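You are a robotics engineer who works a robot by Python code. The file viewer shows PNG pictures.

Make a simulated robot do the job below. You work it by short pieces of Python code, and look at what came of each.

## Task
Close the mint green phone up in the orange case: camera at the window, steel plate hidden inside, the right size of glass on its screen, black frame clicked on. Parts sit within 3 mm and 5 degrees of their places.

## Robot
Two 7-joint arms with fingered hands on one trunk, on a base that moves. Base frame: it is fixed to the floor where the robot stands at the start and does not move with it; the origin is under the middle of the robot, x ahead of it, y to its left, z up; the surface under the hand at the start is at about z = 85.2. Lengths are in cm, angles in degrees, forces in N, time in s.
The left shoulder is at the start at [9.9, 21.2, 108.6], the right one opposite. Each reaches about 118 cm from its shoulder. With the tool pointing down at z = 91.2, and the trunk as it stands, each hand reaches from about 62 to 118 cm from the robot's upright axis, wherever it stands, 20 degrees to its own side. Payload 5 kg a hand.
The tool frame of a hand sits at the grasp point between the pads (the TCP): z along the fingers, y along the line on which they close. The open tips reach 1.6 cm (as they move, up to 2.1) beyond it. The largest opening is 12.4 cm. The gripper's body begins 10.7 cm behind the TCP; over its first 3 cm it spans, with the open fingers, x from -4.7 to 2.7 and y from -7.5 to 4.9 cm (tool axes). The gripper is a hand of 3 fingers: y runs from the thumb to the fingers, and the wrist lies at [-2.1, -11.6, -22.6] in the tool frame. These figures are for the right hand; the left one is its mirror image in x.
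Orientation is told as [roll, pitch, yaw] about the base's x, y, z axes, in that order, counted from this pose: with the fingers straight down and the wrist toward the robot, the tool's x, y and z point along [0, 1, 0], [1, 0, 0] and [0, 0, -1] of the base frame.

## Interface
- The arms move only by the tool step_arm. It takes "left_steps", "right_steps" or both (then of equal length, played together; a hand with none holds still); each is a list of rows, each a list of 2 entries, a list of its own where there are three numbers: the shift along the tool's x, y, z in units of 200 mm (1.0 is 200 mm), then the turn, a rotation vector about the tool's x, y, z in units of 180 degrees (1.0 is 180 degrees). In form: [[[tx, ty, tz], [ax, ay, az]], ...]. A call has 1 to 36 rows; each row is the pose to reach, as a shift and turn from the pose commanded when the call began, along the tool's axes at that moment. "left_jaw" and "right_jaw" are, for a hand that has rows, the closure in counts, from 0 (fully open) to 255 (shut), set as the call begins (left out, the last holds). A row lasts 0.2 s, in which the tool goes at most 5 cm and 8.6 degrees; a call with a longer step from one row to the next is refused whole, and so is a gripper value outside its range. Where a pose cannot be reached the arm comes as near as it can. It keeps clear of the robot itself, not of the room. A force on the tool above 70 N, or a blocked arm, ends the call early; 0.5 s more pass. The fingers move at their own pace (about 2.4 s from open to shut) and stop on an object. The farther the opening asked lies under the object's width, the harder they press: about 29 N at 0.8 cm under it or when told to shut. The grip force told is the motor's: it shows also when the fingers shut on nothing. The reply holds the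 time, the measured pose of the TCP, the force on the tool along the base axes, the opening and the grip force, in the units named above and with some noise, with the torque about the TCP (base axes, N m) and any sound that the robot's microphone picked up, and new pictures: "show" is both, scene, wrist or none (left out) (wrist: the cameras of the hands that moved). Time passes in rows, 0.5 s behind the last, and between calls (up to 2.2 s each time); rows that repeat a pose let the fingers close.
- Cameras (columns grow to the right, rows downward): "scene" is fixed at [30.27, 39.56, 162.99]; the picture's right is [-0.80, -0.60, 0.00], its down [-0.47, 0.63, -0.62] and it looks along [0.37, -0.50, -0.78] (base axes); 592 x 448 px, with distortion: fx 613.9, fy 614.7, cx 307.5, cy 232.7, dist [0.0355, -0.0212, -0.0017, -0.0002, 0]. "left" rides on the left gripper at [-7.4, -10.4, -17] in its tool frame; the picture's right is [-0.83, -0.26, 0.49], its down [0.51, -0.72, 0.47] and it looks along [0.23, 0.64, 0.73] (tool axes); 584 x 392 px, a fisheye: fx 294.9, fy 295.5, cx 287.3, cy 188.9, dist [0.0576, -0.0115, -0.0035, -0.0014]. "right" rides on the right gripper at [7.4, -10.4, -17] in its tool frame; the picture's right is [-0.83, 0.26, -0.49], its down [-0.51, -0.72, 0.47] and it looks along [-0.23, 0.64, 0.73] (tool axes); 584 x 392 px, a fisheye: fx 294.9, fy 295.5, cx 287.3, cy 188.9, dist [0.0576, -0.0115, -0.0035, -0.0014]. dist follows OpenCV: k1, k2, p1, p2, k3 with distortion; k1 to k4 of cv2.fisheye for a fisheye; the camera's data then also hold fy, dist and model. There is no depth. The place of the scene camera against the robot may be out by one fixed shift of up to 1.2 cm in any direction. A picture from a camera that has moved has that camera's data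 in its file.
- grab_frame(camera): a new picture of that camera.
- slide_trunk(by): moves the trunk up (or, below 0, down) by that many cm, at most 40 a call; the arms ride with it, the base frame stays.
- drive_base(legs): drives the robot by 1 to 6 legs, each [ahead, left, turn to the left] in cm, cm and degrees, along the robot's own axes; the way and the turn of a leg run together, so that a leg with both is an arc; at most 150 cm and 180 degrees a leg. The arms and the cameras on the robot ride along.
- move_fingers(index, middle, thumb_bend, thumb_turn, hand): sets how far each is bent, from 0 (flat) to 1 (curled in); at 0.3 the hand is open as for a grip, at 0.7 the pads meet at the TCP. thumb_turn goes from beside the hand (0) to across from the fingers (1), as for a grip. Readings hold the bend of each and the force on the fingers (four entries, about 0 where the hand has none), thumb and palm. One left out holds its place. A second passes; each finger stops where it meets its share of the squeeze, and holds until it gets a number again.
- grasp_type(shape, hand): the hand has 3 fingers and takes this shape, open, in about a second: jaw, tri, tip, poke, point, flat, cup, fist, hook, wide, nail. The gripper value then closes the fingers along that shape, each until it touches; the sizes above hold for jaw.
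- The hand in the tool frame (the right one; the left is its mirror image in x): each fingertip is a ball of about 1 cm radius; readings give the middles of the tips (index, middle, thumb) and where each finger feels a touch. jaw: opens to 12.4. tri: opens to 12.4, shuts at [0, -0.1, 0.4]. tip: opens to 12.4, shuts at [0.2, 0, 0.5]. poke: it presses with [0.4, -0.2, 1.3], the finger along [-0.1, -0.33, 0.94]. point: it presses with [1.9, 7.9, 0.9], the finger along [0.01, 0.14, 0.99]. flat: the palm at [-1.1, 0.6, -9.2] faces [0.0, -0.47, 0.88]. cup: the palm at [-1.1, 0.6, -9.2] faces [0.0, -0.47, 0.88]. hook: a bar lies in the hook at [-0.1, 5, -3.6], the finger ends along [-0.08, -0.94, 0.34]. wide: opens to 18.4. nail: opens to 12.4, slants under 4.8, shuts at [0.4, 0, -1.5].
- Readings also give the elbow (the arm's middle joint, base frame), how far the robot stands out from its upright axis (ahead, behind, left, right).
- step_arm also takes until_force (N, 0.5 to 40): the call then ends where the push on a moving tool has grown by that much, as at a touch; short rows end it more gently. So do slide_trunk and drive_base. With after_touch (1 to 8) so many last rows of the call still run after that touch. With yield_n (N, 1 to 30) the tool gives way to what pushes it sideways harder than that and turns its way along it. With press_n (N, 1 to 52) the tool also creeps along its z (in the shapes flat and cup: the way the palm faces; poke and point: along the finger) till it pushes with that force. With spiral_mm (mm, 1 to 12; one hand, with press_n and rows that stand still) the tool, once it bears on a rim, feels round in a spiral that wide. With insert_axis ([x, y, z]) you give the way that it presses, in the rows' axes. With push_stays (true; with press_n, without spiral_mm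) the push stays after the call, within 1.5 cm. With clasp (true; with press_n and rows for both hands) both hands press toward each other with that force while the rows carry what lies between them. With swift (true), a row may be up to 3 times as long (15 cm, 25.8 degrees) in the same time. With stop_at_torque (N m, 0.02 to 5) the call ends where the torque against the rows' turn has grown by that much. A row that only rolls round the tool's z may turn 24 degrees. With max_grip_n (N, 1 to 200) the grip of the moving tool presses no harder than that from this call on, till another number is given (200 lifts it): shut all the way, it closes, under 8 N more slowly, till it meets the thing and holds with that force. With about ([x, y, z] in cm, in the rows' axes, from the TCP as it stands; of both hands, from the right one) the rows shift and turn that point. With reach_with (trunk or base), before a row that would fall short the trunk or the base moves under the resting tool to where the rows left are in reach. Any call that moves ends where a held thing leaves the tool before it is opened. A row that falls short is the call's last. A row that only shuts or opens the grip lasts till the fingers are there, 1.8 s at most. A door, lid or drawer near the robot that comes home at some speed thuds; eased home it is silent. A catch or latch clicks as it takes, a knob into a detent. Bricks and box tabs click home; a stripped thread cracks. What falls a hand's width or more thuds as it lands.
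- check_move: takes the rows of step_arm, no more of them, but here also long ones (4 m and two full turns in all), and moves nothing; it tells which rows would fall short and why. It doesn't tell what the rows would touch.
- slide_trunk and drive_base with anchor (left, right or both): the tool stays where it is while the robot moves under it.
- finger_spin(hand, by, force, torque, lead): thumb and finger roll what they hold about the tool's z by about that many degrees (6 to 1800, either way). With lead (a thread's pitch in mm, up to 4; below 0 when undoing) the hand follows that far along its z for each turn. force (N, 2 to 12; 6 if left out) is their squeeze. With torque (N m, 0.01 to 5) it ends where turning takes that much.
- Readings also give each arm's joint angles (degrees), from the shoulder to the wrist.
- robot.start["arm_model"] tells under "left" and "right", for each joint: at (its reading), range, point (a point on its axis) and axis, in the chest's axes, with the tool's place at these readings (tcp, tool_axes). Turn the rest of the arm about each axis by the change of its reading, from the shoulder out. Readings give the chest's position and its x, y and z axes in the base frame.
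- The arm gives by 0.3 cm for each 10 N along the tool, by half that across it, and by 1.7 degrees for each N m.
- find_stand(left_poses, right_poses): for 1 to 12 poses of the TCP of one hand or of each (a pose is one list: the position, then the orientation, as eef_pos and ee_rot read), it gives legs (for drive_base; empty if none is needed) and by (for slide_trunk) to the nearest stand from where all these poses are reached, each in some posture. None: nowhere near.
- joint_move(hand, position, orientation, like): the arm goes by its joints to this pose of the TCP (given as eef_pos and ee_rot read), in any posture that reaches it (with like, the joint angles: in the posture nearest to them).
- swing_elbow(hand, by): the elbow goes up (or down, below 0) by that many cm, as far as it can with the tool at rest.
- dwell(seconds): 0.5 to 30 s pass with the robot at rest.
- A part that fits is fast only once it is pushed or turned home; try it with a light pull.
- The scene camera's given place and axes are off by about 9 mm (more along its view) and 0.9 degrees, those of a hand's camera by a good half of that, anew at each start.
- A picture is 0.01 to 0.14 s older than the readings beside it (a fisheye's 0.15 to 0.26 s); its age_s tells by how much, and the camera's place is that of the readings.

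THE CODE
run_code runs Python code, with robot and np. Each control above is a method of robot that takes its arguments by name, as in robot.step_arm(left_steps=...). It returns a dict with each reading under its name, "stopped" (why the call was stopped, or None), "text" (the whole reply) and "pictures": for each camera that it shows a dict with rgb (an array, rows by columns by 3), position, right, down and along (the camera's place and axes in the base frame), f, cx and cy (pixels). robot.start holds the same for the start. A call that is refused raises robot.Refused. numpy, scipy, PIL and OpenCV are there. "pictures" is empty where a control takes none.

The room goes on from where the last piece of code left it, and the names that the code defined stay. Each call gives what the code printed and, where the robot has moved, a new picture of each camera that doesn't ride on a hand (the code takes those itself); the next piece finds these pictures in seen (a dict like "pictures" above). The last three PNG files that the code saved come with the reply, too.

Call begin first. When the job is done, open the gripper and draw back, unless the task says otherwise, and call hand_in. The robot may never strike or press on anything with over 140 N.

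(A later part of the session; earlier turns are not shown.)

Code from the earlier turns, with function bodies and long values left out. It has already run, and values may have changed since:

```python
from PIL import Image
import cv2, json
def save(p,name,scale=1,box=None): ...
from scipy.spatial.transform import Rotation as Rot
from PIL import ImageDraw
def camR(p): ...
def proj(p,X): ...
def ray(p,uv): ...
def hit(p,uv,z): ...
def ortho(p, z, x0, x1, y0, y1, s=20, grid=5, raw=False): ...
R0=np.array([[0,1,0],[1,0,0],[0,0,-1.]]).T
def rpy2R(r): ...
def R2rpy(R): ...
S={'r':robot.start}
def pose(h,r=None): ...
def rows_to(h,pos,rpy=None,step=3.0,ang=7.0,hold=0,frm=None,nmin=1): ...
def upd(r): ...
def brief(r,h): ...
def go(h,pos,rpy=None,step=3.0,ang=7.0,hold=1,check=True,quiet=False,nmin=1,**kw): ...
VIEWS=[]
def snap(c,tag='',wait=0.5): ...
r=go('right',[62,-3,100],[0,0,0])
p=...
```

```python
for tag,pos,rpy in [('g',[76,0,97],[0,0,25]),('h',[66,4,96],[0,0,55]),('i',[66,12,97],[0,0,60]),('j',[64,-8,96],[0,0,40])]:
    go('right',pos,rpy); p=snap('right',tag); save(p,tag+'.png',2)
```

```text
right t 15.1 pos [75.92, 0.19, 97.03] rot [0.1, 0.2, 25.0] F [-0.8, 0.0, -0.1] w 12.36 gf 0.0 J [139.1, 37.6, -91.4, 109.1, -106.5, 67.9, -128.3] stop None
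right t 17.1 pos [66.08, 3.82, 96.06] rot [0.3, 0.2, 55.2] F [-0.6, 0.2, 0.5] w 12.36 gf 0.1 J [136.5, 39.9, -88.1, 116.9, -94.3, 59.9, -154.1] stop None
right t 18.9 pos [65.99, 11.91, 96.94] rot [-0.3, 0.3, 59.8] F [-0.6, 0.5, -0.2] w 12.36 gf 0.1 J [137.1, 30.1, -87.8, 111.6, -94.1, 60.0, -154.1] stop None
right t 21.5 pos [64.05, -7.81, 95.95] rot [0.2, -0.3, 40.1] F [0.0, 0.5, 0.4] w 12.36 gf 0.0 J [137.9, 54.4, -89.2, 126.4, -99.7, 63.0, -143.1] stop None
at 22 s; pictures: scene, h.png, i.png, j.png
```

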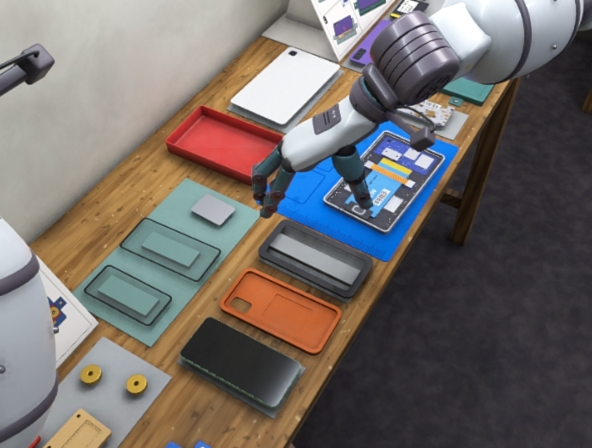

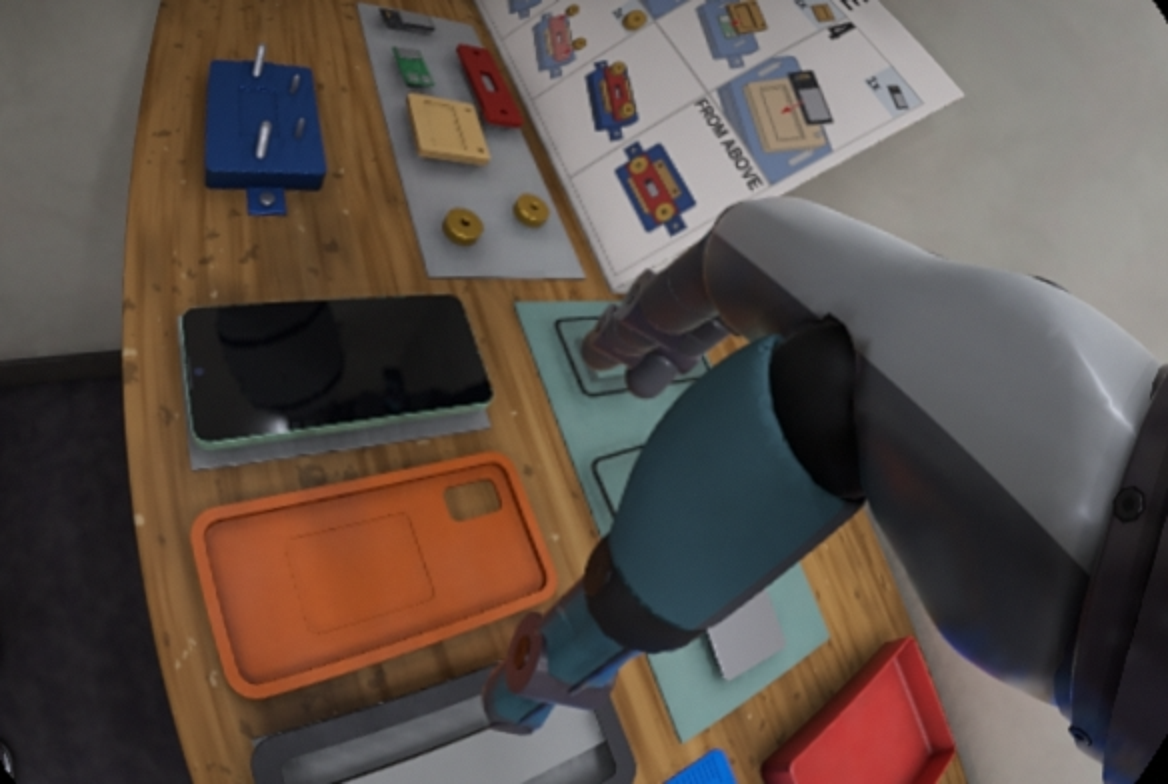

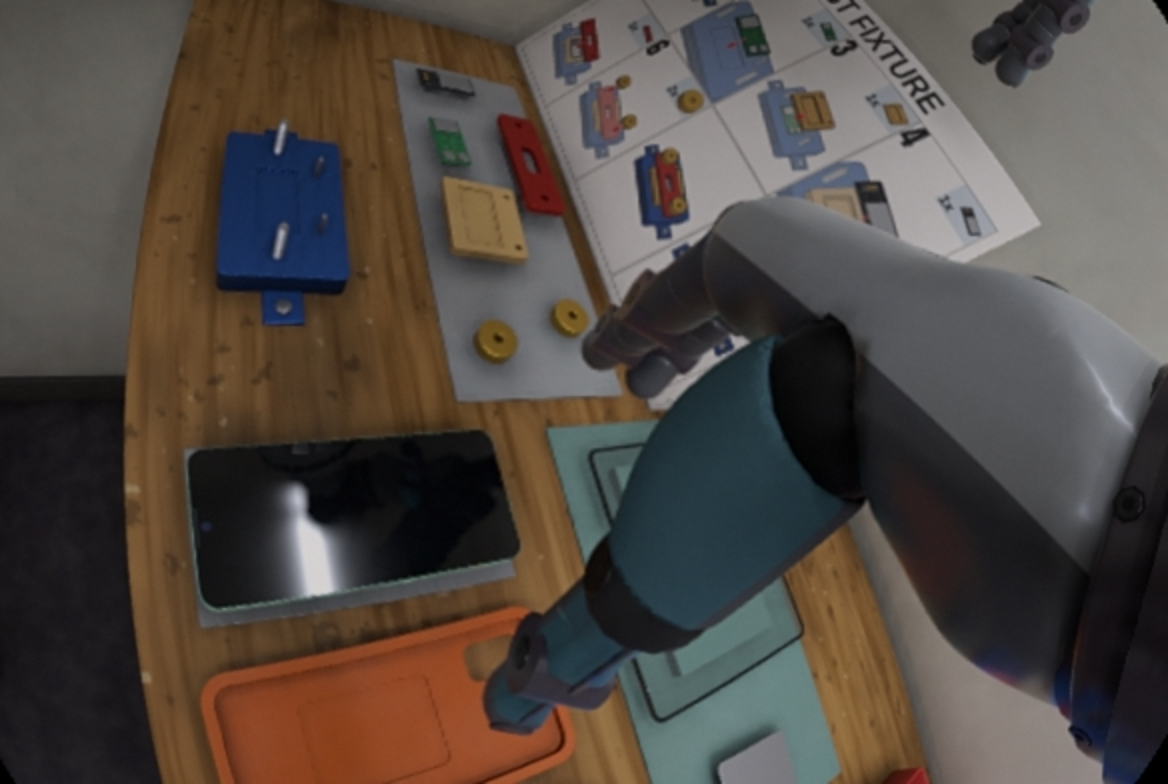

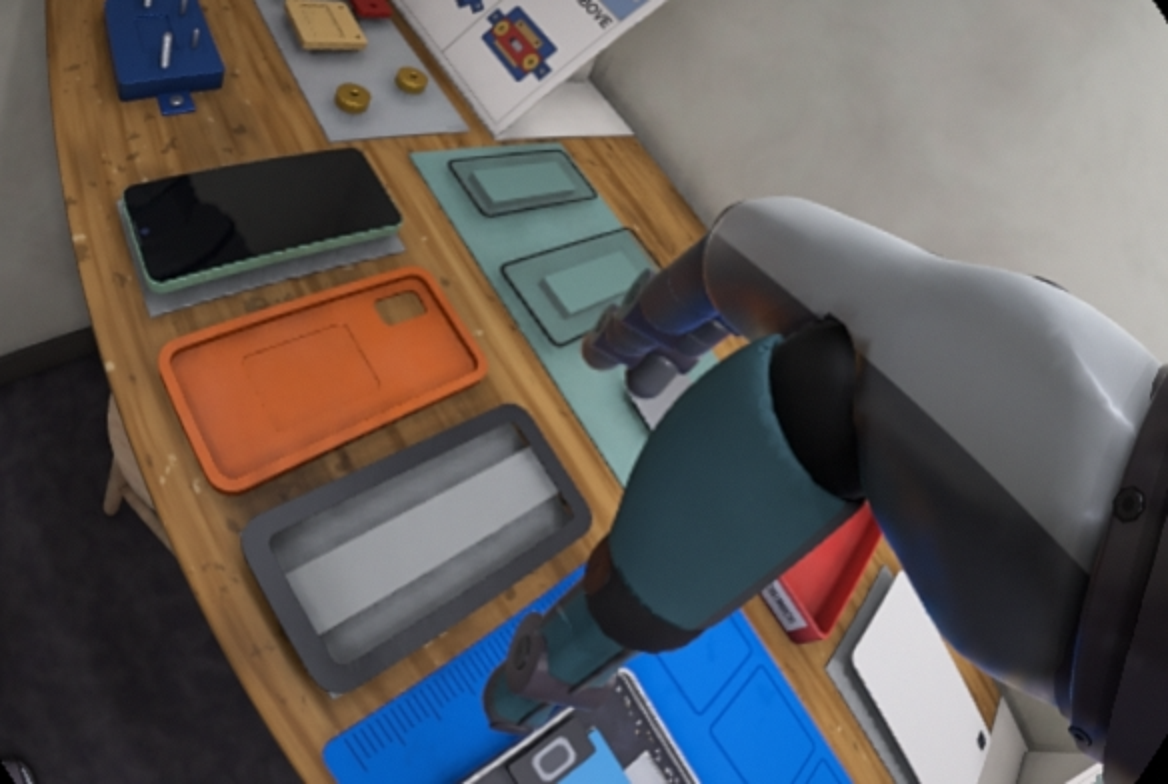

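```python
from scipy.optimize import least_squares
from scipy import ndimage as ndi
# hand mask (right, open jaw)
hm=Image.new('L',(584,392),255); d=ImageDraw.Draw(hm)
d.polygon([(285,165),(315,128),(350,100),(385,92),(470,120),(584,160),(584,392),(520,385),(470,345),(430,260),(350,322),(315,340),(305,358),(255,372),(236,350),(255,300),(295,265),(318,205),(305,195),(288,185)],fill=0)
HM=np.array(hm)
def valid_o(p,z,box,s,mask=HM):
    q=dict(p); q['rgb']=mask; return ortho(q,z,*box,s,raw=True)>250
BOX=(50,102,-25,45); SS=12
def woodmask(im):
    hsv=cv2.cvtColor(im,cv2.COLOR_RGB2HSV).astype(int)
    m=(hsv[...,0]>=12)&(hsv[...,0]<=22)&(hsv[...,1]>90)&(hsv[...,1]<215)&(hsv[...,2]>50)
    m=ndi.binary_closing(m,iterations=2)
    return m
def prep(p,mask=HM):
    im=ortho(p,85.2,*BOX,SS,raw=True); v=valid_o(p,85.2,BOX,SS,mask)&woodmask(im)
    g=np.log(cv2.cvtColor(im,cv2.COLOR_RGB2GRAY).astype(np.float32)+10)
    g=cv2.GaussianBlur(g,(0,0),1.0)-cv2.GaussianBlur(g,(0,0),5)
    return g,v
def o2w(u,v): return np.array([BOX[1]-(v+.5)/SS,BOX[3]-(u+.5)/SS,85.2])
def matches(views,W=11,Sr=14,thr=0.8):
    pr=[prep(p,HM if p['cam']=='right' else (HM[:,::-1].copy() if p['cam']=='left' else np.full(p['rgb'].shape[:2],255,np.uint8))) for p in views]; out=[]
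    for i,(g,v) in enumerate(pr):
        ve=ndi.minimum_filter(v,2*W+5)
        pts=cv2.goodFeaturesToTrack(g,80,0.03,10,mask=ve.astype(np.uint8),blockSize=9)
        if pts is None: continue
        for u,w in pts.reshape(-1,2).astype(int):
            if min(u,w)<W+Sr or w>=g.shape[0]-W-Sr or u>=g.shape[1]-W-Sr: continue
            T=g[w-W:w+W+1,u-W:u+W+1]
            for j,(g2,v2) in enumerate(pr):
                if j==i or not v2[w,u]: continue
                c=cv2.matchTemplate(g2[w-W-Sr:w+W+Sr+1,u-W-Sr:u+W+Sr+1],T,cv2.TM_CCOEFF_NORMED)
                b,a=np.unravel_index(c.argmax(),c.shape)
                if c[b,a]<thr or min(a,b)==0 or max(a,b)==2*Sr: continue
                da=.5*(c[b,a-1]-c[b,a+1])/(c[b,a-1]-2*c[b,a]+c[b,a+1]); db=.5*(c[b-1,a]-c[b+1,a])/(c[b-1,a]-2*c[b,a]+c[b+1,a])
                u2=u+a-Sr+da; w2=w+b-Sr+db
                if not v2[int(w2)-W:int(w2)+W,int(u2)-W:int(u2)+W].all(): continue
                out.append((i,j,proj(views[i],o2w(u,w)),proj(views[j],o2w(u2,w2))))
    return out
RV=[p for p in VIEWS if p['cam']=='right']
for p in RV:
    t,R=p['tool']; print(p['tag'],(R.T@(p['position']-t)).round(2),(camR(p)@R).round(3)[2])
M=matches(RV); print(len(M))
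CAL={}
def fix(p,x=None):
    x=CAL.get(p['cam']) if x is None else x
    if x is None: return p
    q=dict(p); Rc=camR(p); Rn=Rot.from_rotvec(x[3:6],degrees=True).as_matrix()@Rc
    q['position']=p['position']+Rc.T@x[:3]; q['right'],q['down'],q['along']=Rn; return q
def group(M):
    G={}
    for i,j,a,b in M: G.setdefault((i,j),[]).append((a,b))
    return {k:(np.array([x[0] for x in v]),np.array([x[1] for x in v])) for k,v in G.items()}
G=group(M)
def res(x):
    V=[fix(p,x[:6]) for p in RV]
    return np.concatenate([(hit(V[i],a,x[6])-hit(V[j],b,x[6]))[:,:2].ravel() for (i,j),(a,b) in G.items()])
x0=np.r_[np.zeros(6),85.2]
print('before',np.median(abs(res(x0))))
s=least_squares(res,x0,loss='soft_l1',f_scale=0.04); print(s.x.round(3),np.median(abs(s.fun)),np.std(s.fun))
print(np.sqrt(np.diag(np.linalg.inv(s.jac.T@s.jac)))*0.05)
k=0
for (i,j),(a,b) in G.items():
    e=s.fun[k:k+2*len(a)].reshape(-1,2);k+=2*len(a)
    if i<j: print(i,j,len(a),np.median(e,0).round(3),end=' | ')
```

```text
a [  7.3  -10.59 -16.95] [-0.231  0.641  0.732]
b [  7.26 -10.28 -16.78] [-0.232  0.642  0.731]
c [  7.33 -10.44 -16.88] [-0.231  0.64   0.733]
d [  7.24 -10.29 -16.87] [-0.231  0.641  0.732]
e [  7.38 -10.23 -16.96] [-0.232  0.64   0.732]
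f [  7.44 -10.27 -17.05] [-0.232  0.639  0.734]
g [  7.11 -10.51 -16.95] [-0.231  0.64   0.733]
h [  7.33 -10.25 -16.97] [-0.234  0.64   0.732]
i [  7.3  -10.24 -17.02] [-0.233  0.638  0.733]
j [  7.24 -10.22 -17.  ] [-0.233  0.642  0.731]
2000
before 0.21345608805615157
[-8.9700e-01  1.1670e+00  1.6500e+00 -3.5000e-02 -6.3000e-01  1.5100e-01
  8.3031e+01] 0.12888395379577666 0.24482735111772788
[0.22747428 0.2234255  0.34592042 0.01018068 0.01118297 0.00785483
 0.4700319 ]
0 1 47 [-0.234  0.051] | 0 2 30 [ 0.074 -0.11 ] | 0 3 57 [-0.322 -0.008] | 0 4 42 [ 0.015 -0.07 ] | 0 5 43 [-0.286 -0.018] | 0 6 24 [0.005 0.137] | 0 7 21 [-0.334 -0.127] | 0 9 15 [-0.244 -0.193] | 0 8 27 [-0.193 -0.13 ] | 1 2 51 [ 0.29  -0.182] | 1 3 55 [-0.075 -0.073] | 1 4 54 [ 0.241 -0.14 ] | 1 5 51 [-0.075 -0.089] | 1 6 26 [0.219 0.012] | 1 7 20 [-0.06  -0.277] | 1 8 47 [ 0.088 -0.185] | 1 9 19 [-0.051 -0.316] | 2 8 30 [-0.224 -0.013] | 2 7 23 [-0.252 -0.202] | 2 9 25 [-0.266 -0.24 ] | 2 3 13 [-0.34  0.11] | 2 4 22 [-0.065  0.045] | 2 5 9 [-0.289  0.063] | 2 6 9 [-0.063  0.194] | 3 4 39 [ 0.3   -0.067] | 3 5 42 [-0.    -0.018] | 3 6 18 [0.251 0.105] | 3 7 16 [ 0.017 -0.113] | 3 9 3 [-0.067 -0.232] | 3 8 4 [ 0.041 -0.069] | 4 5 42 [-0.302  0.035] | 4 6 22 [-0.027  0.143] | 4 9 14 [-0.266 -0.169] | 4 8 19 [-0.168 -0.008] | 4 7 5 [-0.314  0.038] | 5 6 16 [0.236 0.142] | 5 9 5 [-0.057 -0.148] | 5 8 1 [-0.858 -0.878] | 6 9 22 [-0.287 -0.371] | 6 8 9 [-0.665  0.147] | 6 7 6 [-0.871 -0.694] | 7 8 21 [0.067 0.16 ] | 7 9 16 [ 0.003 -0.064] | 8 9 18 [-0.049 -0.216] |
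at 22 s; pictures: none, as the robot has not moved
```

```python
A=[];B=[];J=[]
for i in range(12):
    r=upd(robot.dwell(seconds=0.5)); A.append(r['right_eef_pos']+r['right_ee_rot']); J.append(r['right_joint angles']+r['chest position'])
    p=robot.grab_frame(camera='right')['pictures']['right']; B.append(np.r_[p['position'],p['along']])
np.set_printoptions(suppress=True,linewidth=160)
print(np.array(A)); print(np.array(B)); print(np.array(J))
print(r['text'])
print(robot.grab_frame(camera='right')['text'])
```

```text
[[64.06 -7.79 95.95  0.2  -0.2  40.1 ]
 [64.06 -7.79 95.95  0.2  -0.2  40.1 ]
 [64.06 -7.79 95.95  0.2  -0.2  40.1 ]
 [64.06 -7.79 95.95  0.2  -0.2  40.1 ]
 [64.06 -7.79 95.95  0.2  -0.2  40.1 ]
 [64.06 -7.79 95.95  0.2  -0.2  40.1 ]
 [64.05 -7.79 95.95  0.2  -0.2  40.1 ]
 [64.05 -7.79 95.95  0.2  -0.2  40.1 ]
 [64.05 -7.79 95.95  0.2  -0.2  40.1 ]
 [64.05 -7.79 95.95  0.2  -0.2  40.1 ]
 [64.06 -7.79 95.95  0.2  -0.2  40.1 ]
 [64.05 -7.79 95.95  0.2  -0.2  40.1 ]]
[[ 51.57    -8.92   112.94     0.6411   0.239   -0.7293]
 [ 51.57    -8.92   112.94     0.6411   0.239   -0.7294]
 [ 51.57    -8.92   112.94     0.6411   0.239   -0.7294]
 [ 51.57    -8.92   112.94     0.6411   0.239   -0.7293]
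 [ 51.57    -8.92   112.94     0.6411   0.239   -0.7293]
 [ 51.57    -8.92   112.94     0.6411   0.239   -0.7293]
 [ 51.57    -8.92   112.94     0.6411   0.239   -0.7294]
 [ 51.57    -8.92   112.94     0.6411   0.239   -0.7293]
 [ 51.57    -8.92   112.94     0.6411   0.239   -0.7293]
 [ 51.57    -8.92   112.94     0.6411   0.239   -0.7294]
 [ 51.57    -8.92   112.94     0.6411   0.239   -0.7293]
 [ 51.57    -8.92   112.94     0.6411   0.239   -0.7293]]
[[ 137.9    54.4   -89.2   126.4   -99.7    63.1  -143.1     8.37   -0.02  109.54]
 [ 137.9    54.4   -89.2   126.4   -99.7    63.1  -143.1     8.37   -0.02  109.54]
 [ 137.9    54.4   -89.2   126.4   -99.7    63.1  -143.1     8.37   -0.02  109.54]
 [ 137.9    54.4   -89.2   126.4   -99.7    63.1  -143.1     8.37   -0.02  109.54]
 [ 137.9    54.4   -89.2   126.4   -99.7    63.1  -143.1     8.37   -0.02  109.54]
 [ 137.9    54.4   -89.2   126.4   -99.7    63.1  -143.1     8.37   -0.02  109.54]
 [ 137.9    54.4   -89.2   126.4   -99.7    63.1  -143.1     8.37   -0.02  109.54]
 [ 137.9    54.4   -89.2   126.4   -99.7    63.1  -143.1     8.37   -0.02  109.54]
 [ 137.9    54.4   -89.2   126.4   -99.7    63.1  -143.1     8.37   -0.02  109.54]
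 [ 137.9    54.4   -89.2   126.4   -99.7    63.1  -143.1     8.37   -0.02  109.54]
 [ 137.9    54.4   -89.2   126.4   -99.7    63.1  -143.1     8.37   -0.02  109.54]
 [ 137.9    54.4   -89.2   126.4   -99.7    63.1  -143.1     8.37   -0.02  109.54]]
time_s: 28.1
left_eef_pos: [80.09, 29.15, 116.43]
left_ee_rot: [0.0, 0.0, 0.0]
left_force: [-0.1, 0.3, 0.6]
left_mean force: [0.11, 0.34, -0.06]
left_moment: [-0.02, 0.01, 0.03]
left_grip_width: 12.37
left_gripper_force: 0.0
left_shape: jaw
left_bend: [0.3, 0.3, 0.3, 0.97]
left_finger forces: [0.0, 0.0, 0.0, 0.1, 0.0, 0.0]
left_fingertips: [[-0.94, 7.11, 0.45], [1.57, 7.2, 0.5], [0.04, -7.23, 0.21]]
left_joint angles: [114.3, 37.2, -28.4, 96.0, 51.9, -114.9, 29.1]
left_elbow: [49.07, 48.85, 103.5]
right_eef_pos: [64.05, -7.79, 95.95]
right_ee_rot: [0.2, -0.2, 40.1]
right_force: [0.6, 0.4, 0.0]
right_mean force: [-0.35, -0.12, 0.14]
right_moment: [-0.01, -0.01, -0.01]
right_grip_width: 12.36
right_gripper_force: 0.1
right_shape: jaw
right_bend: [0.3, 0.3, 0.3, 0.97]
right_finger forces: [0.1, 0.1, 0.0, 0.1, 0.1, 0.1]
right_fingertips: [[0.92, 7.11, 0.41], [-1.63, 7.24, 0.57], [0.04, -7.16, 0.22]]
right_joint angles: [137.9, 54.4, -89.2, 126.4, -99.7, 63.1, -143.1]
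right_elbow: [40.07, -58.12, 114.87]
trunk travel left (down, up): [-27.2, 29.1]
robot x, y, heading: [0.24, 0.05, 0.0]
stands out: [89.8, 29.8, 58.3, 65.6]
chest position: [8.37, -0.02, 109.54]
chest axes: [[0.8059, 0.0, -0.592], [0.0, 1.0, 0.0], [0.592, 0.0, 0.8059]]
taken
at 28 s; pictures: scene
```

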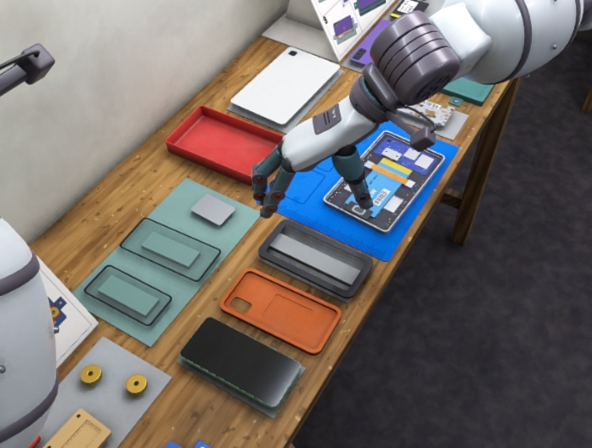

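```python
mt=np.mean([p['tool'][1].T@(p['position']-p['tool'][0]) for p in RV],0)
mR=Rot.from_matrix([camR(p)@p['tool'][1] for p in RV]).mean().as_matrix()
def fromtool(p):
    q=dict(p); t,R=p['tool']; q['position']=t+R@mt; q['right'],q['down'],q['along']=mR@R.T; return q
RV2=[fromtool(p) for p in RV]
def res2(x):
    V=[fix(p,x[:6]) for p in RV2]
    return np.concatenate([(hit(V[i],a,x[6])-hit(V[j],b,x[6]))[:,:2].ravel() for (i,j),(a,b) in G.items()])
s=least_squares(res2,x0,loss='soft_l1',f_scale=0.04); print(s.x.round(3),np.median(abs(s.fun)),np.std(s.fun))
k=0
for (i,j),(a,b) in G.items():
    e=s.fun[k:k+2*len(a)].reshape(-1,2);k+=2*len(a)
    if i<j: print(i,j,len(a),np.median(e,0).round(3),end=' | ')
print()
for p,q in zip(RV,RV2): print(p['tag'],p['tool'][0],(p['position']-q['position']).round(2),Rot.from_matrix(camR(p).T@camR(q)).as_rotvec(degrees=True).round(2))
```

```text
[-3.313  3.411  5.101  0.121 -0.813  0.065 78.329] 0.0995737595888806 0.201873067708081
0 1 47 [-0.002 -0.067] | 0 2 30 [-0.013 -0.149] | 0 3 57 [-0.137 -0.141] | 0 4 42 [ 0.222 -0.127] | 0 5 43 [-0.049 -0.152] | 0 6 24 [-0.006 -0.239] | 0 7 21 [-0.131 -0.17 ] | 0 9 15 [ 0.246 -0.091] | 0 8 27 [-0.012 -0.18 ] | 1 2 51 [-0.017 -0.073] | 1 3 55 [-0.146 -0.101] | 1 4 54 [ 0.225 -0.085] | 1 5 51 [-0.062 -0.11 ] | 1 6 26 [-0.004 -0.192] | 1 7 20 [-0.074 -0.156] | 1 8 47 [ 0.005 -0.139] | 1 9 19 [ 0.195 -0.076] | 2 8 30 [0.005 0.038] | 2 7 23 [-0.047 -0.104] | 2 9 25 [ 0.233 -0.019] | 2 3 13 [-0.126 -0.028] | 2 4 22 [0.233 0.023] | 2 5 9 [-0.008 -0.022] | 2 6 9 [ 0.002 -0.102] | 3 4 39 [0.358 0.015] | 3 5 42 [ 0.092 -0.009] | 3 6 18 [ 0.115 -0.075] | 3 7 16 [-0.024 -0.033] | 3 9 3 [0.142 0.026] | 3 8 4 [ 0.045 -0.003] | 4 5 42 [-0.261 -0.039] | 4 6 22 [-0.218 -0.141] | 4 9 14 [0.034 0.02 ] | 4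 8 19 [-0.229 -0.021] | 4 7 5 [-0.392  0.005] | 5 6 16 [-0.001 -0.091] | 5 9 5 [0.223 0.119] | 5 8 1 [-0.955 -0.812] | 6 9 22 [0.209 0.093] | 6 8 9 [-0.52   0.338] | 6 7 6 [-0.651 -0.465] | 7 8 21 [0.015 0.133] | 7 9 16 [0.085 0.068] | 8 9 18 [ 0.088 -0.046] | 
a [ 67.99 -12.13 100.21] [-0.26  0.01  0.01] [ 0.08 -0.06 -0.01]
b [ 61.99  -2.91 100.01] [ 0.05 -0.03 -0.16] [-0.04 -0.14  0.03]
c [60.14  5.15 92.9 ] [-0.11  0.04 -0.06] [0.08 0.03 0.03]
d [62.21 -5.88 93.11] [ 0.02 -0.06 -0.07] [-0.07 -0.01  0.12]
e [77.62 -4.06 92.91] [0.1  0.09 0.02] [-0.05  0.04  0.06]
f [80.13  5.89 94.98] [0.13 0.08 0.11] [0.07 0.11 0.04]
g [75.91  0.19 97.03] [-0.08 -0.24  0.  ] [ 0.09  0.07 -0.04]
h [66.07  3.84 96.06] [0.02 0.09 0.03] [-0.03 -0.02 -0.13]
i [65.98 11.95 96.94] [0.04 0.09 0.08] [-0.12  0.02 -0.08]
j [64.06 -7.79 95.95] [0.12 0.03 0.06] [ 0.05 -0.11 -0.02]
at 28 s; pictures: none, as the robot has not moved
```

```python
def adj(p,d):
    q=dict(p); q['position']=p['position']+d[:3]
    q['right'],q['down'],q['along']=camR(p)@Rot.from_rotvec(d[3:],degrees=True).as_matrix().T; return q
n=len(RV)
def mid(p,q):
    m=dict(p); m['position']=(p['position']+q['position'])/2
    m['right'],m['down'],m['along']=Rot.from_matrix([camR(p),camR(q)]).mean().as_matrix(); return m
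RVm=[mid(p,q) for p,q in zip(RV,RV2)]
def views3(x,base): return [adj(fix(p,x[:6]),x[7+6*i:13+6*i]) for i,p in enumerate(base)]
def res3(x,base):
    V=views3(x,base)
    e=np.concatenate([(proj(V[j],hit(V[i],a,x[6]))-b).ravel() for (i,j),(a,b) in G.items()])/0.4
    e=np.sign(e)*np.sqrt(2*np.log1p(e**2/2))
    pr=(x[7:].reshape(-1,6)/np.array([.1,.1,.1,.12,.12,.12])).ravel()
    return np.r_[e,pr,x[:3]/0.4,x[3:6]/0.5,(x[6]-85.2)/0.1]
for nm,base in [('cam',RV),('tool',RV2),('mid',RVm)]:
    s=least_squares(res3,np.r_[x0,np.zeros(6*n)],args=(base,),max_nfev=25)
    print(nm,s.x[:7].round(3),'med px',np.median(abs(s.fun))*0.4,'cost',s.cost); print(s.x[7:].reshape(-1,6).round(2))
    if nm=='cam': sc=s
    if nm=='tool': st=s
sm=s
```

```text
cam [-0.037  0.031 -0.001  0.034 -0.922  0.257 85.201] med px 0.10545890168252688 cost 1231.3179717439964
[[ 0.14  0.08  0.04 -0.1  -0.07  0.05]
 [-0.12  0.06  0.05  0.09 -0.    0.03]
 [ 0.12 -0.05 -0.08 -0.03 -0.13  0.  ]
 [-0.12  0.01  0.01  0.13 -0.06 -0.06]
 [ 0.07 -0.09  0.11 -0.   -0.06 -0.01]
 [-0.04 -0.02 -0.08  0.05 -0.05 -0.04]
 [ 0.02  0.13  0.04 -0.01 -0.09 -0.06]
 [ 0.01  0.01 -0.06 -0.22  0.1   0.06]
 [-0.02 -0.07 -0.09  0.03 -0.04  0.03]
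 [-0.06 -0.08  0.04 -0.17  0.04 -0.  ]]
tool [-0.03   0.107  0.059  0.008 -0.894  0.307 85.206] med px 0.10417442986974715 cost 1229.980316864728
[[-0.08  0.11  0.06 -0.02 -0.09  0.04]
 [-0.03  0.02 -0.1   0.04 -0.12  0.06]
 [ 0.03 -0.05 -0.12  0.04 -0.08  0.03]
 [-0.06 -0.06 -0.05  0.04 -0.07  0.06]
 [ 0.15  0.01  0.12 -0.06 -0.04  0.04]
 [ 0.02  0.03 -0.02  0.09 -0.02 -0.01]
 [-0.09 -0.06  0.05  0.02  0.   -0.12]
 [ 0.01  0.07 -0.03 -0.23  0.1  -0.05]
 [-0.02 -0.03 -0.02 -0.06 -0.02 -0.05]
 [ 0.06 -0.03  0.1  -0.12 -0.06 -0.02]]
mid [-0.033  0.069  0.029  0.021 -0.907  0.282 85.204] med px 0.10432071161154424 cost 1226.6052961743412
[[ 0.03  0.09  0.05 -0.06 -0.08  0.04]
 [-0.07  0.04 -0.02  0.07 -0.06  0.04]
 [ 0.08 -0.05 -0.1   0.   -0.1   0.02]
 [-0.09 -0.02 -0.02  0.09 -0.06  0.  ]
 [ 0.11 -0.04  0.11 -0.03 -0.05  0.02]
 [-0.01  0.   -0.05  0.07 -0.03 -0.02]
 [-0.04  0.03  0.05  0.01 -0.04 -0.09]
 [ 0.01  0.04 -0.05 -0.22  0.1   0.  ]
 [-0.02 -0.05 -0.05 -0.02 -0.03 -0.01]
 [ 0.   -0.06  0.07 -0.14 -0.01 -0.01]]
at 28 s; pictures: none, as the robot has not moved
```

```python
tg=[([68,-12,100],[0,0,0]),([62,-3,100],[0,0,0]),([60,5,93],[0,0,0]),([62,-6,93],[0,0,-25]),([78,-4,93],[0,0,0]),([80,6,95],[0,0,-35]),([76,0,97],[0,0,25]),([66,4,96],[0,0,55]),([66,12,97],[0,0,60]),([64,-8,96],[0,0,40])]
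meas=[pose('right',robot.start)]+[p['tool'] for p in RV]
c=(np.array([70.03,-24.06,107.46]),rpy2R([0,0,0])); chain=[]
for (pos,rpy),(mp,mR_) in zip(tg,meas):
    d=mR_.T@(np.array(pos)-mp); dR=mR_.T@rpy2R(rpy)
    c=(c[0]+c[1]@d,c[1]@dR); chain.append(c)
V=views3(sm.x,RVm)
RV3=[]
for p,c in zip(RV,chain):
    q=dict(p); q['tool']=c; RV3.append(fromtool(q)); print(c[0].round(2),R2rpy(c[1]).round(2),(p['tool'][0]-c[0]).round(2),(R2rpy(p['tool'][1])-R2rpy(c[1])).round(2))
s=least_squares(res3,np.r_[x0,np.zeros(6*n)],args=(RV3,),max_nfev=25)
print(s.x[:7].round(3),'cost',s.cost); print(s.x[7:].reshape(-1,6).round(2))
```

```text
[ 68.01 -12.   100.  ] [ 0.  -0.1  0. ] [-0.02 -0.13  0.21] [0.  0.2 0. ]
[62.02 -2.87 99.77] [ 0.  -0.2  0. ] [-0.03 -0.04  0.24] [0.  0.3 0. ]
[60.07  5.04 92.75] [ 0.  -0.3  0. ] [0.07 0.11 0.15] [ 0.1 -0.   0. ]
[61.93 -6.11 92.86] [ -0.09  -0.04 -25.  ] [0.28 0.23 0.25] [-0.01  0.04 -0.1 ]
[77.72 -4.2  92.77] [-0.01 -0.04  0.1 ] [-0.1   0.14  0.14] [-0.09 -0.06  0.  ]
[80.1   5.85 94.87] [  0.04   0.1  -35.  ] [0.03 0.04 0.11] [ 0.06 -0.4   0.  ]
[75.98 -0.04 96.9 ] [ 0.32  0.25 25.  ] [-0.07  0.23  0.13] [-0.12 -0.15 -0.1 ]
[66.06  3.75 95.9 ] [ 0.18  0.07 55.1 ] [0.01 0.09 0.16] [ 0.22 -0.07  0.2 ]
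[66.02 11.91 96.82] [-0.22  0.09 59.8 ] [-0.04  0.04  0.12] [-0.08  0.11  0.1 ]
[64.   -8.03 95.83] [ 0.12 -0.07 39.9 ] [0.06 0.24 0.12] [ 0.08 -0.13  0.2 ]
[-0.003 -0.063 -0.156  0.037 -0.915  0.212 85.19 ] cost 1238.6284853281188
[[-0.14 -0.14  0.11 -0.03  0.06 -0.01]
 [-0.06 -0.1   0.01  0.04  0.15  0.02]
 [ 0.05 -0.01 -0.13  0.12 -0.07  0.  ]
 [ 0.15  0.07  0.01  0.07 -0.03 -0.06]
 [ 0.04  0.04  0.08 -0.13 -0.05  0.03]
 [-0.    0.02 -0.04 -0.03 -0.18 -0.02]
 [-0.16  0.05  0.03  0.01 -0.12 -0.21]
 [ 0.07  0.04 -0.05 -0.06  0.18  0.09]
 [-0.02 -0.01 -0.06 -0.17 -0.09  0.02]
 [ 0.07  0.04  0.05 -0.01 -0.14  0.14]]
at 28 s; pictures: none, as the robot has not moved
```

```python
CAL['right']=sm.x[:6].copy()
MAP=views3(sm.x,RVm)
def tile(ims,cols):
    w=max(i.width for i in ims); h=max(i.height for i in ims); rows=(len(ims)+cols-1)//cols
    o=Image.new('RGB',(w*cols,h*rows))
    for k,i in enumerate(ims): o.paste(i,((k%cols)*w,(k//cols)*h))
    return o
tile([ortho(MAP[i],86.1,51,73,-2,11,32,grid=1) for i in [1,3,7,9]],4).save('a.png')
tile([ortho(MAP[i],87,52,74,-12,1,32,grid=1) for i in [0,1,3,9]],4).save('b.png')
tile([ortho(MAP[i],87,51,73,8,21,32,grid=1) for i in [1,2,7,9]],4).save('c.png')
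```

```text
at 28 s; pictures: a.png, b.png, c.png
```

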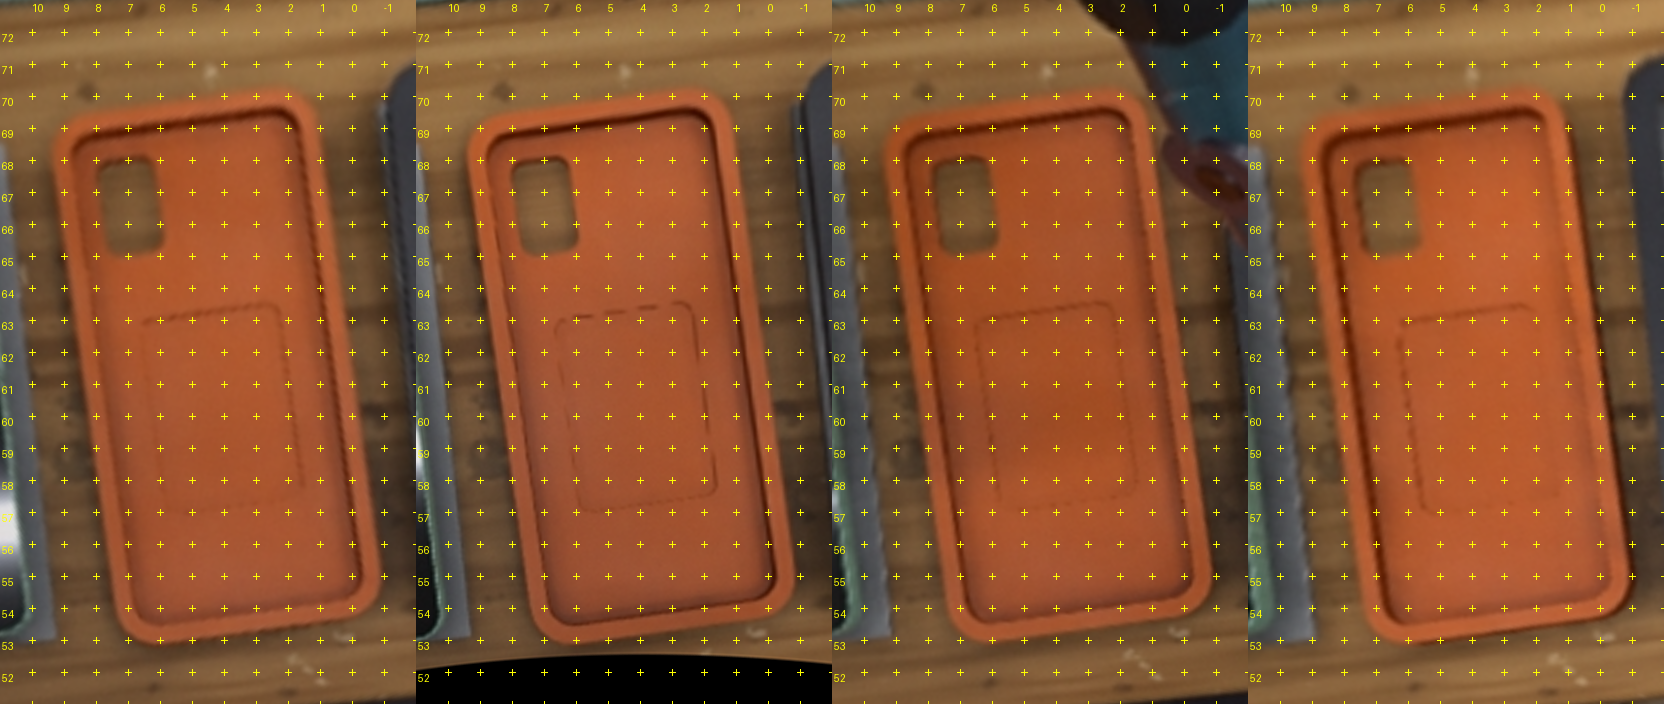

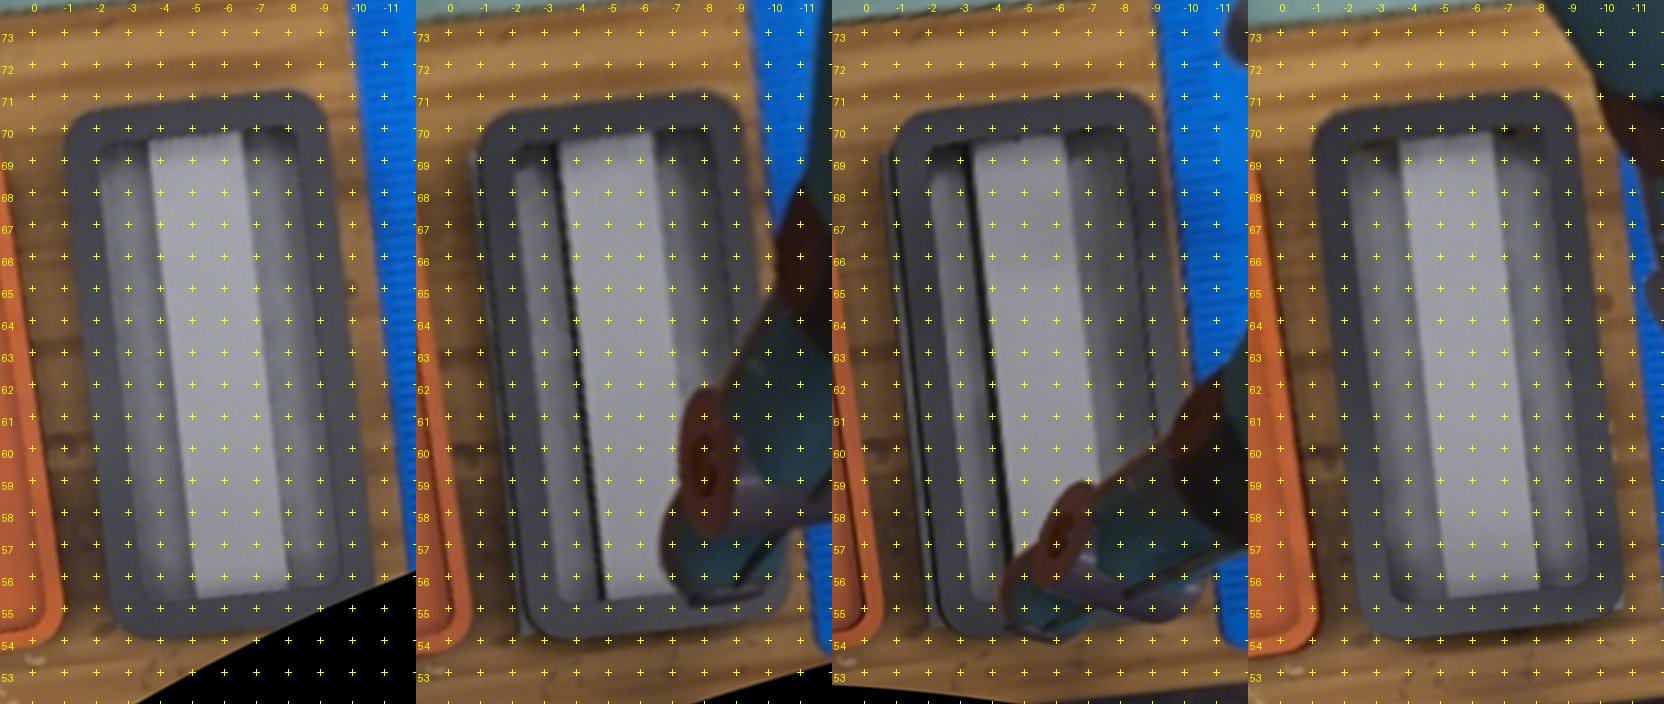

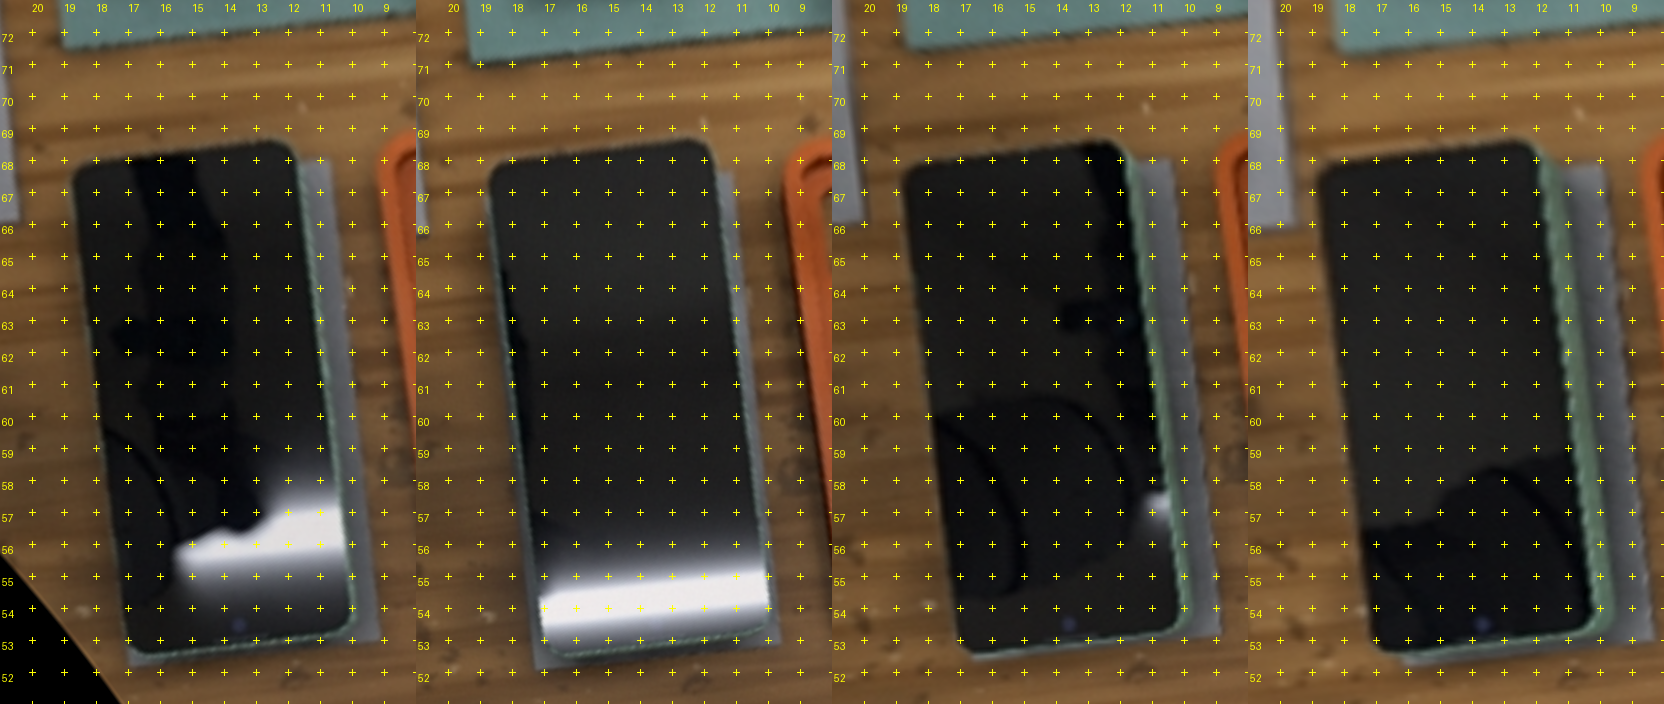

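```python
def rr_pts(L,W,r,ds=0.4,corners=True):
    P=[];N=[]
    for sx in (1,-1):
        for t in np.linspace(-1,1,max(3,int((W0[1]-2*W0[2])/ds))): P.append((sx*L/2,t*(W/2-r))); N.append((sx,0))
        for t in np.linspace(-1,1,max(3,int((W0[0]-2*W0[2])/ds))): P.append((t*(L/2-r),sx*W/2)); N.append((0,sx))
    if corners:
        for sx in (1,-1):
            for sy in (1,-1):
                for a in (25,45,65):
                    c,s_=np.cos(np.radians(a)),np.sin(np.radians(a))
                    P.append((sx*(L/2-r+r*c),sy*(W/2-r+r*s_))); N.append((sx*c,sy*s_))
    return np.array(P),np.array(N,float)
W0=[15,7,1]
def rr_world(q):
    cx,cy,z,yaw,L,W,r=q[:7]; ro,pi=(q[7:9] if len(q)>7 else (0,0))
    P,N=rr_pts(L,W,r); R=Rot.from_euler('xyz',[ro,pi,yaw],degrees=True).as_matrix()
    return np.c_[P,np.zeros(len(P))]@R.T+[cx,cy,z],np.c_[N,np.zeros(len(P))]@R.T
def samp(img,uv): return ndi.map_coordinates(img,[uv[...,1],uv[...,0]],order=1,mode='nearest')
def feat(p,kind):
    a=p['rgb'].astype(float)
    if callable(kind): return kind(a)
    if kind=='gray': return np.sqrt(a.mean(2))*10
def fit_rr(views,q0,kind,mode,free=None,rng=(3,2,1.5,1.5),far=False,mask=None,verbose=True,thr=2,sel=None,smooth=0.6):
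    # mode: +1 feature rises outward, -1 falls outward, 'ridge' dark line
    global W0
    q=np.array(list(q0)+[0,0][:9-len(q0)],float); W0=list(q[4:7]); free=list(range(7)) if free is None else free
    F=[cv2.GaussianBlur(feat(p,kind),(0,0),smooth) for p in views]
    for R_ in rng:
        X,N=rr_world(q); obs=[]
        for p,f in zip(views,F):
            uv=proj(p,X); T=np.cross([0,0,1],N); t=proj(p,X+0.05*T)-uv; t/=np.linalg.norm(t,axis=1,keepdims=True)
            nn=np.c_[t[:,1],-t[:,0]]; nn*=np.sign(((proj(p,X+0.05*N)-uv)*nn).sum(1))[:,None]
            ss=np.arange(-R_-.5,R_+.51,0.1); 
            def prof(off): return np.mean([samp(f,uv[:,None]+(ss+off)[None,:,None]*nn[:,None]+k*t[:,None]) for k in (-1.5,-.5,.5,1.5)],0)
            if mode=='ridge': g=(prof(1.5)+prof(-1.5))/2-prof(0)
            else: g=mode*(prof(.6)-prof(-.6))
            k=g.argmax(1); ok=(k>2)&(k<len(ss)-3)&(g.max(1)>thr)
            h,w=f.shape; ok&=(uv[:,0]>5)&(uv[:,0]<w-6)&(uv[:,1]>5)&(uv[:,1]<h-6)
            m=p.get('mask',HM if p['cam']=='right' else None) if mask is None else mask
            if m is not None: ok&=samp(m.astype(float),uv)>250
            if far: ok&=((X-p['position'])*N).sum(1)*far>-0.5
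            if sel is not None: ok&=sel(X,N,p)
            obs.append((ok,uv+ss[k][:,None]*nn,nn))
        def r_(x):
            qq=q.copy(); qq[free]=x; X,_=rr_world(qq)
            return np.concatenate([((proj(p,X)-o)*nn).sum(1)[ok] for p,(ok,o,nn) in zip(views,obs)])
        s=least_squares(r_,q[free],loss='cauchy',f_scale=0.3); q[free]=s.x
    if verbose: print(q.round(3),'n',len(s.fun),'med',np.median(abs(s.fun)).round(3))
    return q
def draw(p,qs,scale=3,box=None,pad=25):
    global W0
    us=[]
    for q in qs:
        W0=list(q[4:7]); us.append(proj(p,rr_world(q)[0]))
    if box is None:
        a=np.vstack(us); box=(int(max(0,a[:,0].min()-pad)),int(max(0,a[:,1].min()-pad)),int(min(p['rgb'].shape[1],a[:,0].max()+pad)),int(min(p['rgb'].shape[0],a[:,1].max()+pad)))
    im=Image.fromarray(p['rgb']).crop(box); im=im.resize((im.width*scale,im.height*scale),Image.BICUBIC); d=ImageDraw.Draw(im)
    for u,col in zip(us,[(0,255,0),(0,255,255),(255,255,0),(255,0,255),(255,255,255)]*3):
        for x,y in (u-box[:2]+.5)*scale: d.ellipse([x-1,y-1,x+1,y+1],fill=col)
    return im
orange=lambda a:200*(a[...,0]-a[...,1])/(a[...,0]+a[...,1]+1)
Q={}
Q['case']=fit_rr(MAP,[61.55,4.25,86.1,6.8,16.5,8.2,1.3],orange,-1,far=1)
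Q['casein']=fit_rr(MAP,[61.55,4.25,86.1,6.8,15.4,7.2,0.8],'gray',1,far=1)
Q['recess']=fit_rr(MAP,[60.3,4.2,85.4,6.8,6.1,4.3,0.4],'gray','ridge',thr=0.7)
Q['screen']=fit_rr(MAP,[60.6,14.4,87,6,15.2,7,0.8],'gray',1)
Q['frame']=fit_rr(MAP,[62.7,-5.7,87,5.5,16.5,8.2,1.4],lambda a:a[...,0]-a[...,2],1,far=1)
Q['framein']=fit_rr(MAP,[62.7,-5.7,87,5.5,14.4,6.2,0.5],'gray',-1,far=-1)
Q['glass']=fit_rr(MAP,[82.2,7,86.2,8.5,14.7,6.6,0.7],'gray','ridge',rng=(6,4,2,1.5))
Q['glass2']=fit_rr(MAP,[81.2,16.6,86.2,7,12.1,5.4,0.7],'gray','ridge',rng=(6,4,2,1.5))
Q['plate']=fit_rr(MAP,[82.3,-3.1,86.2,2,6.1,4.4,0.4],lambda a:a[...,0]-a[...,1],-1,rng=(6,4,2,1.5))
tile([draw(MAP[i],[Q[k] for k in ['case','casein','recess','screen','frame','framein']],3,(0,100,330,392)) for i in (1,9)],2).save('a.png')
tile([draw(MAP[i],[Q[k] for k in ['glass','glass2','plate']],3) for i in (3,4)],2).save('b.png')
```

```text
[61.58   4.265 85.972  8.135 16.927  8.618  1.52   0.     0.   ] n 599 med 0.204
[61.578  4.261 85.979  8.004 15.684  7.291  0.898  0.     0.   ] n 624 med 0.193
[60.403  4.095 85.473  8.004  6.199  4.414  0.459  0.     0.   ] n 346 med 0.196
[60.52  14.337 87.238  7.052 15.306  6.933  0.743  0.     0.   ] n 644 med 0.199
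[62.618 -5.859 86.869  6.01  16.8    8.392  1.382  0.     0.   ] n 281 med 0.099
[62.635 -5.849 86.829  6.033 14.428  6.262  0.568  0.     0.   ] n 148 med 0.183
[81.954  6.1   86.431  9.073 14.719  6.623  0.698  0.     0.   ] n 768 med 0.097
[80.924 15.907 86.421  7.133 12.226  5.517  0.714  0.     0.   ] n 697 med 0.094
[82.012 -3.888 86.444  3.071  6.317  4.46   0.676  0.     0.   ] n 290 med 0.128
at 28 s; pictures: a.png, b.png
```

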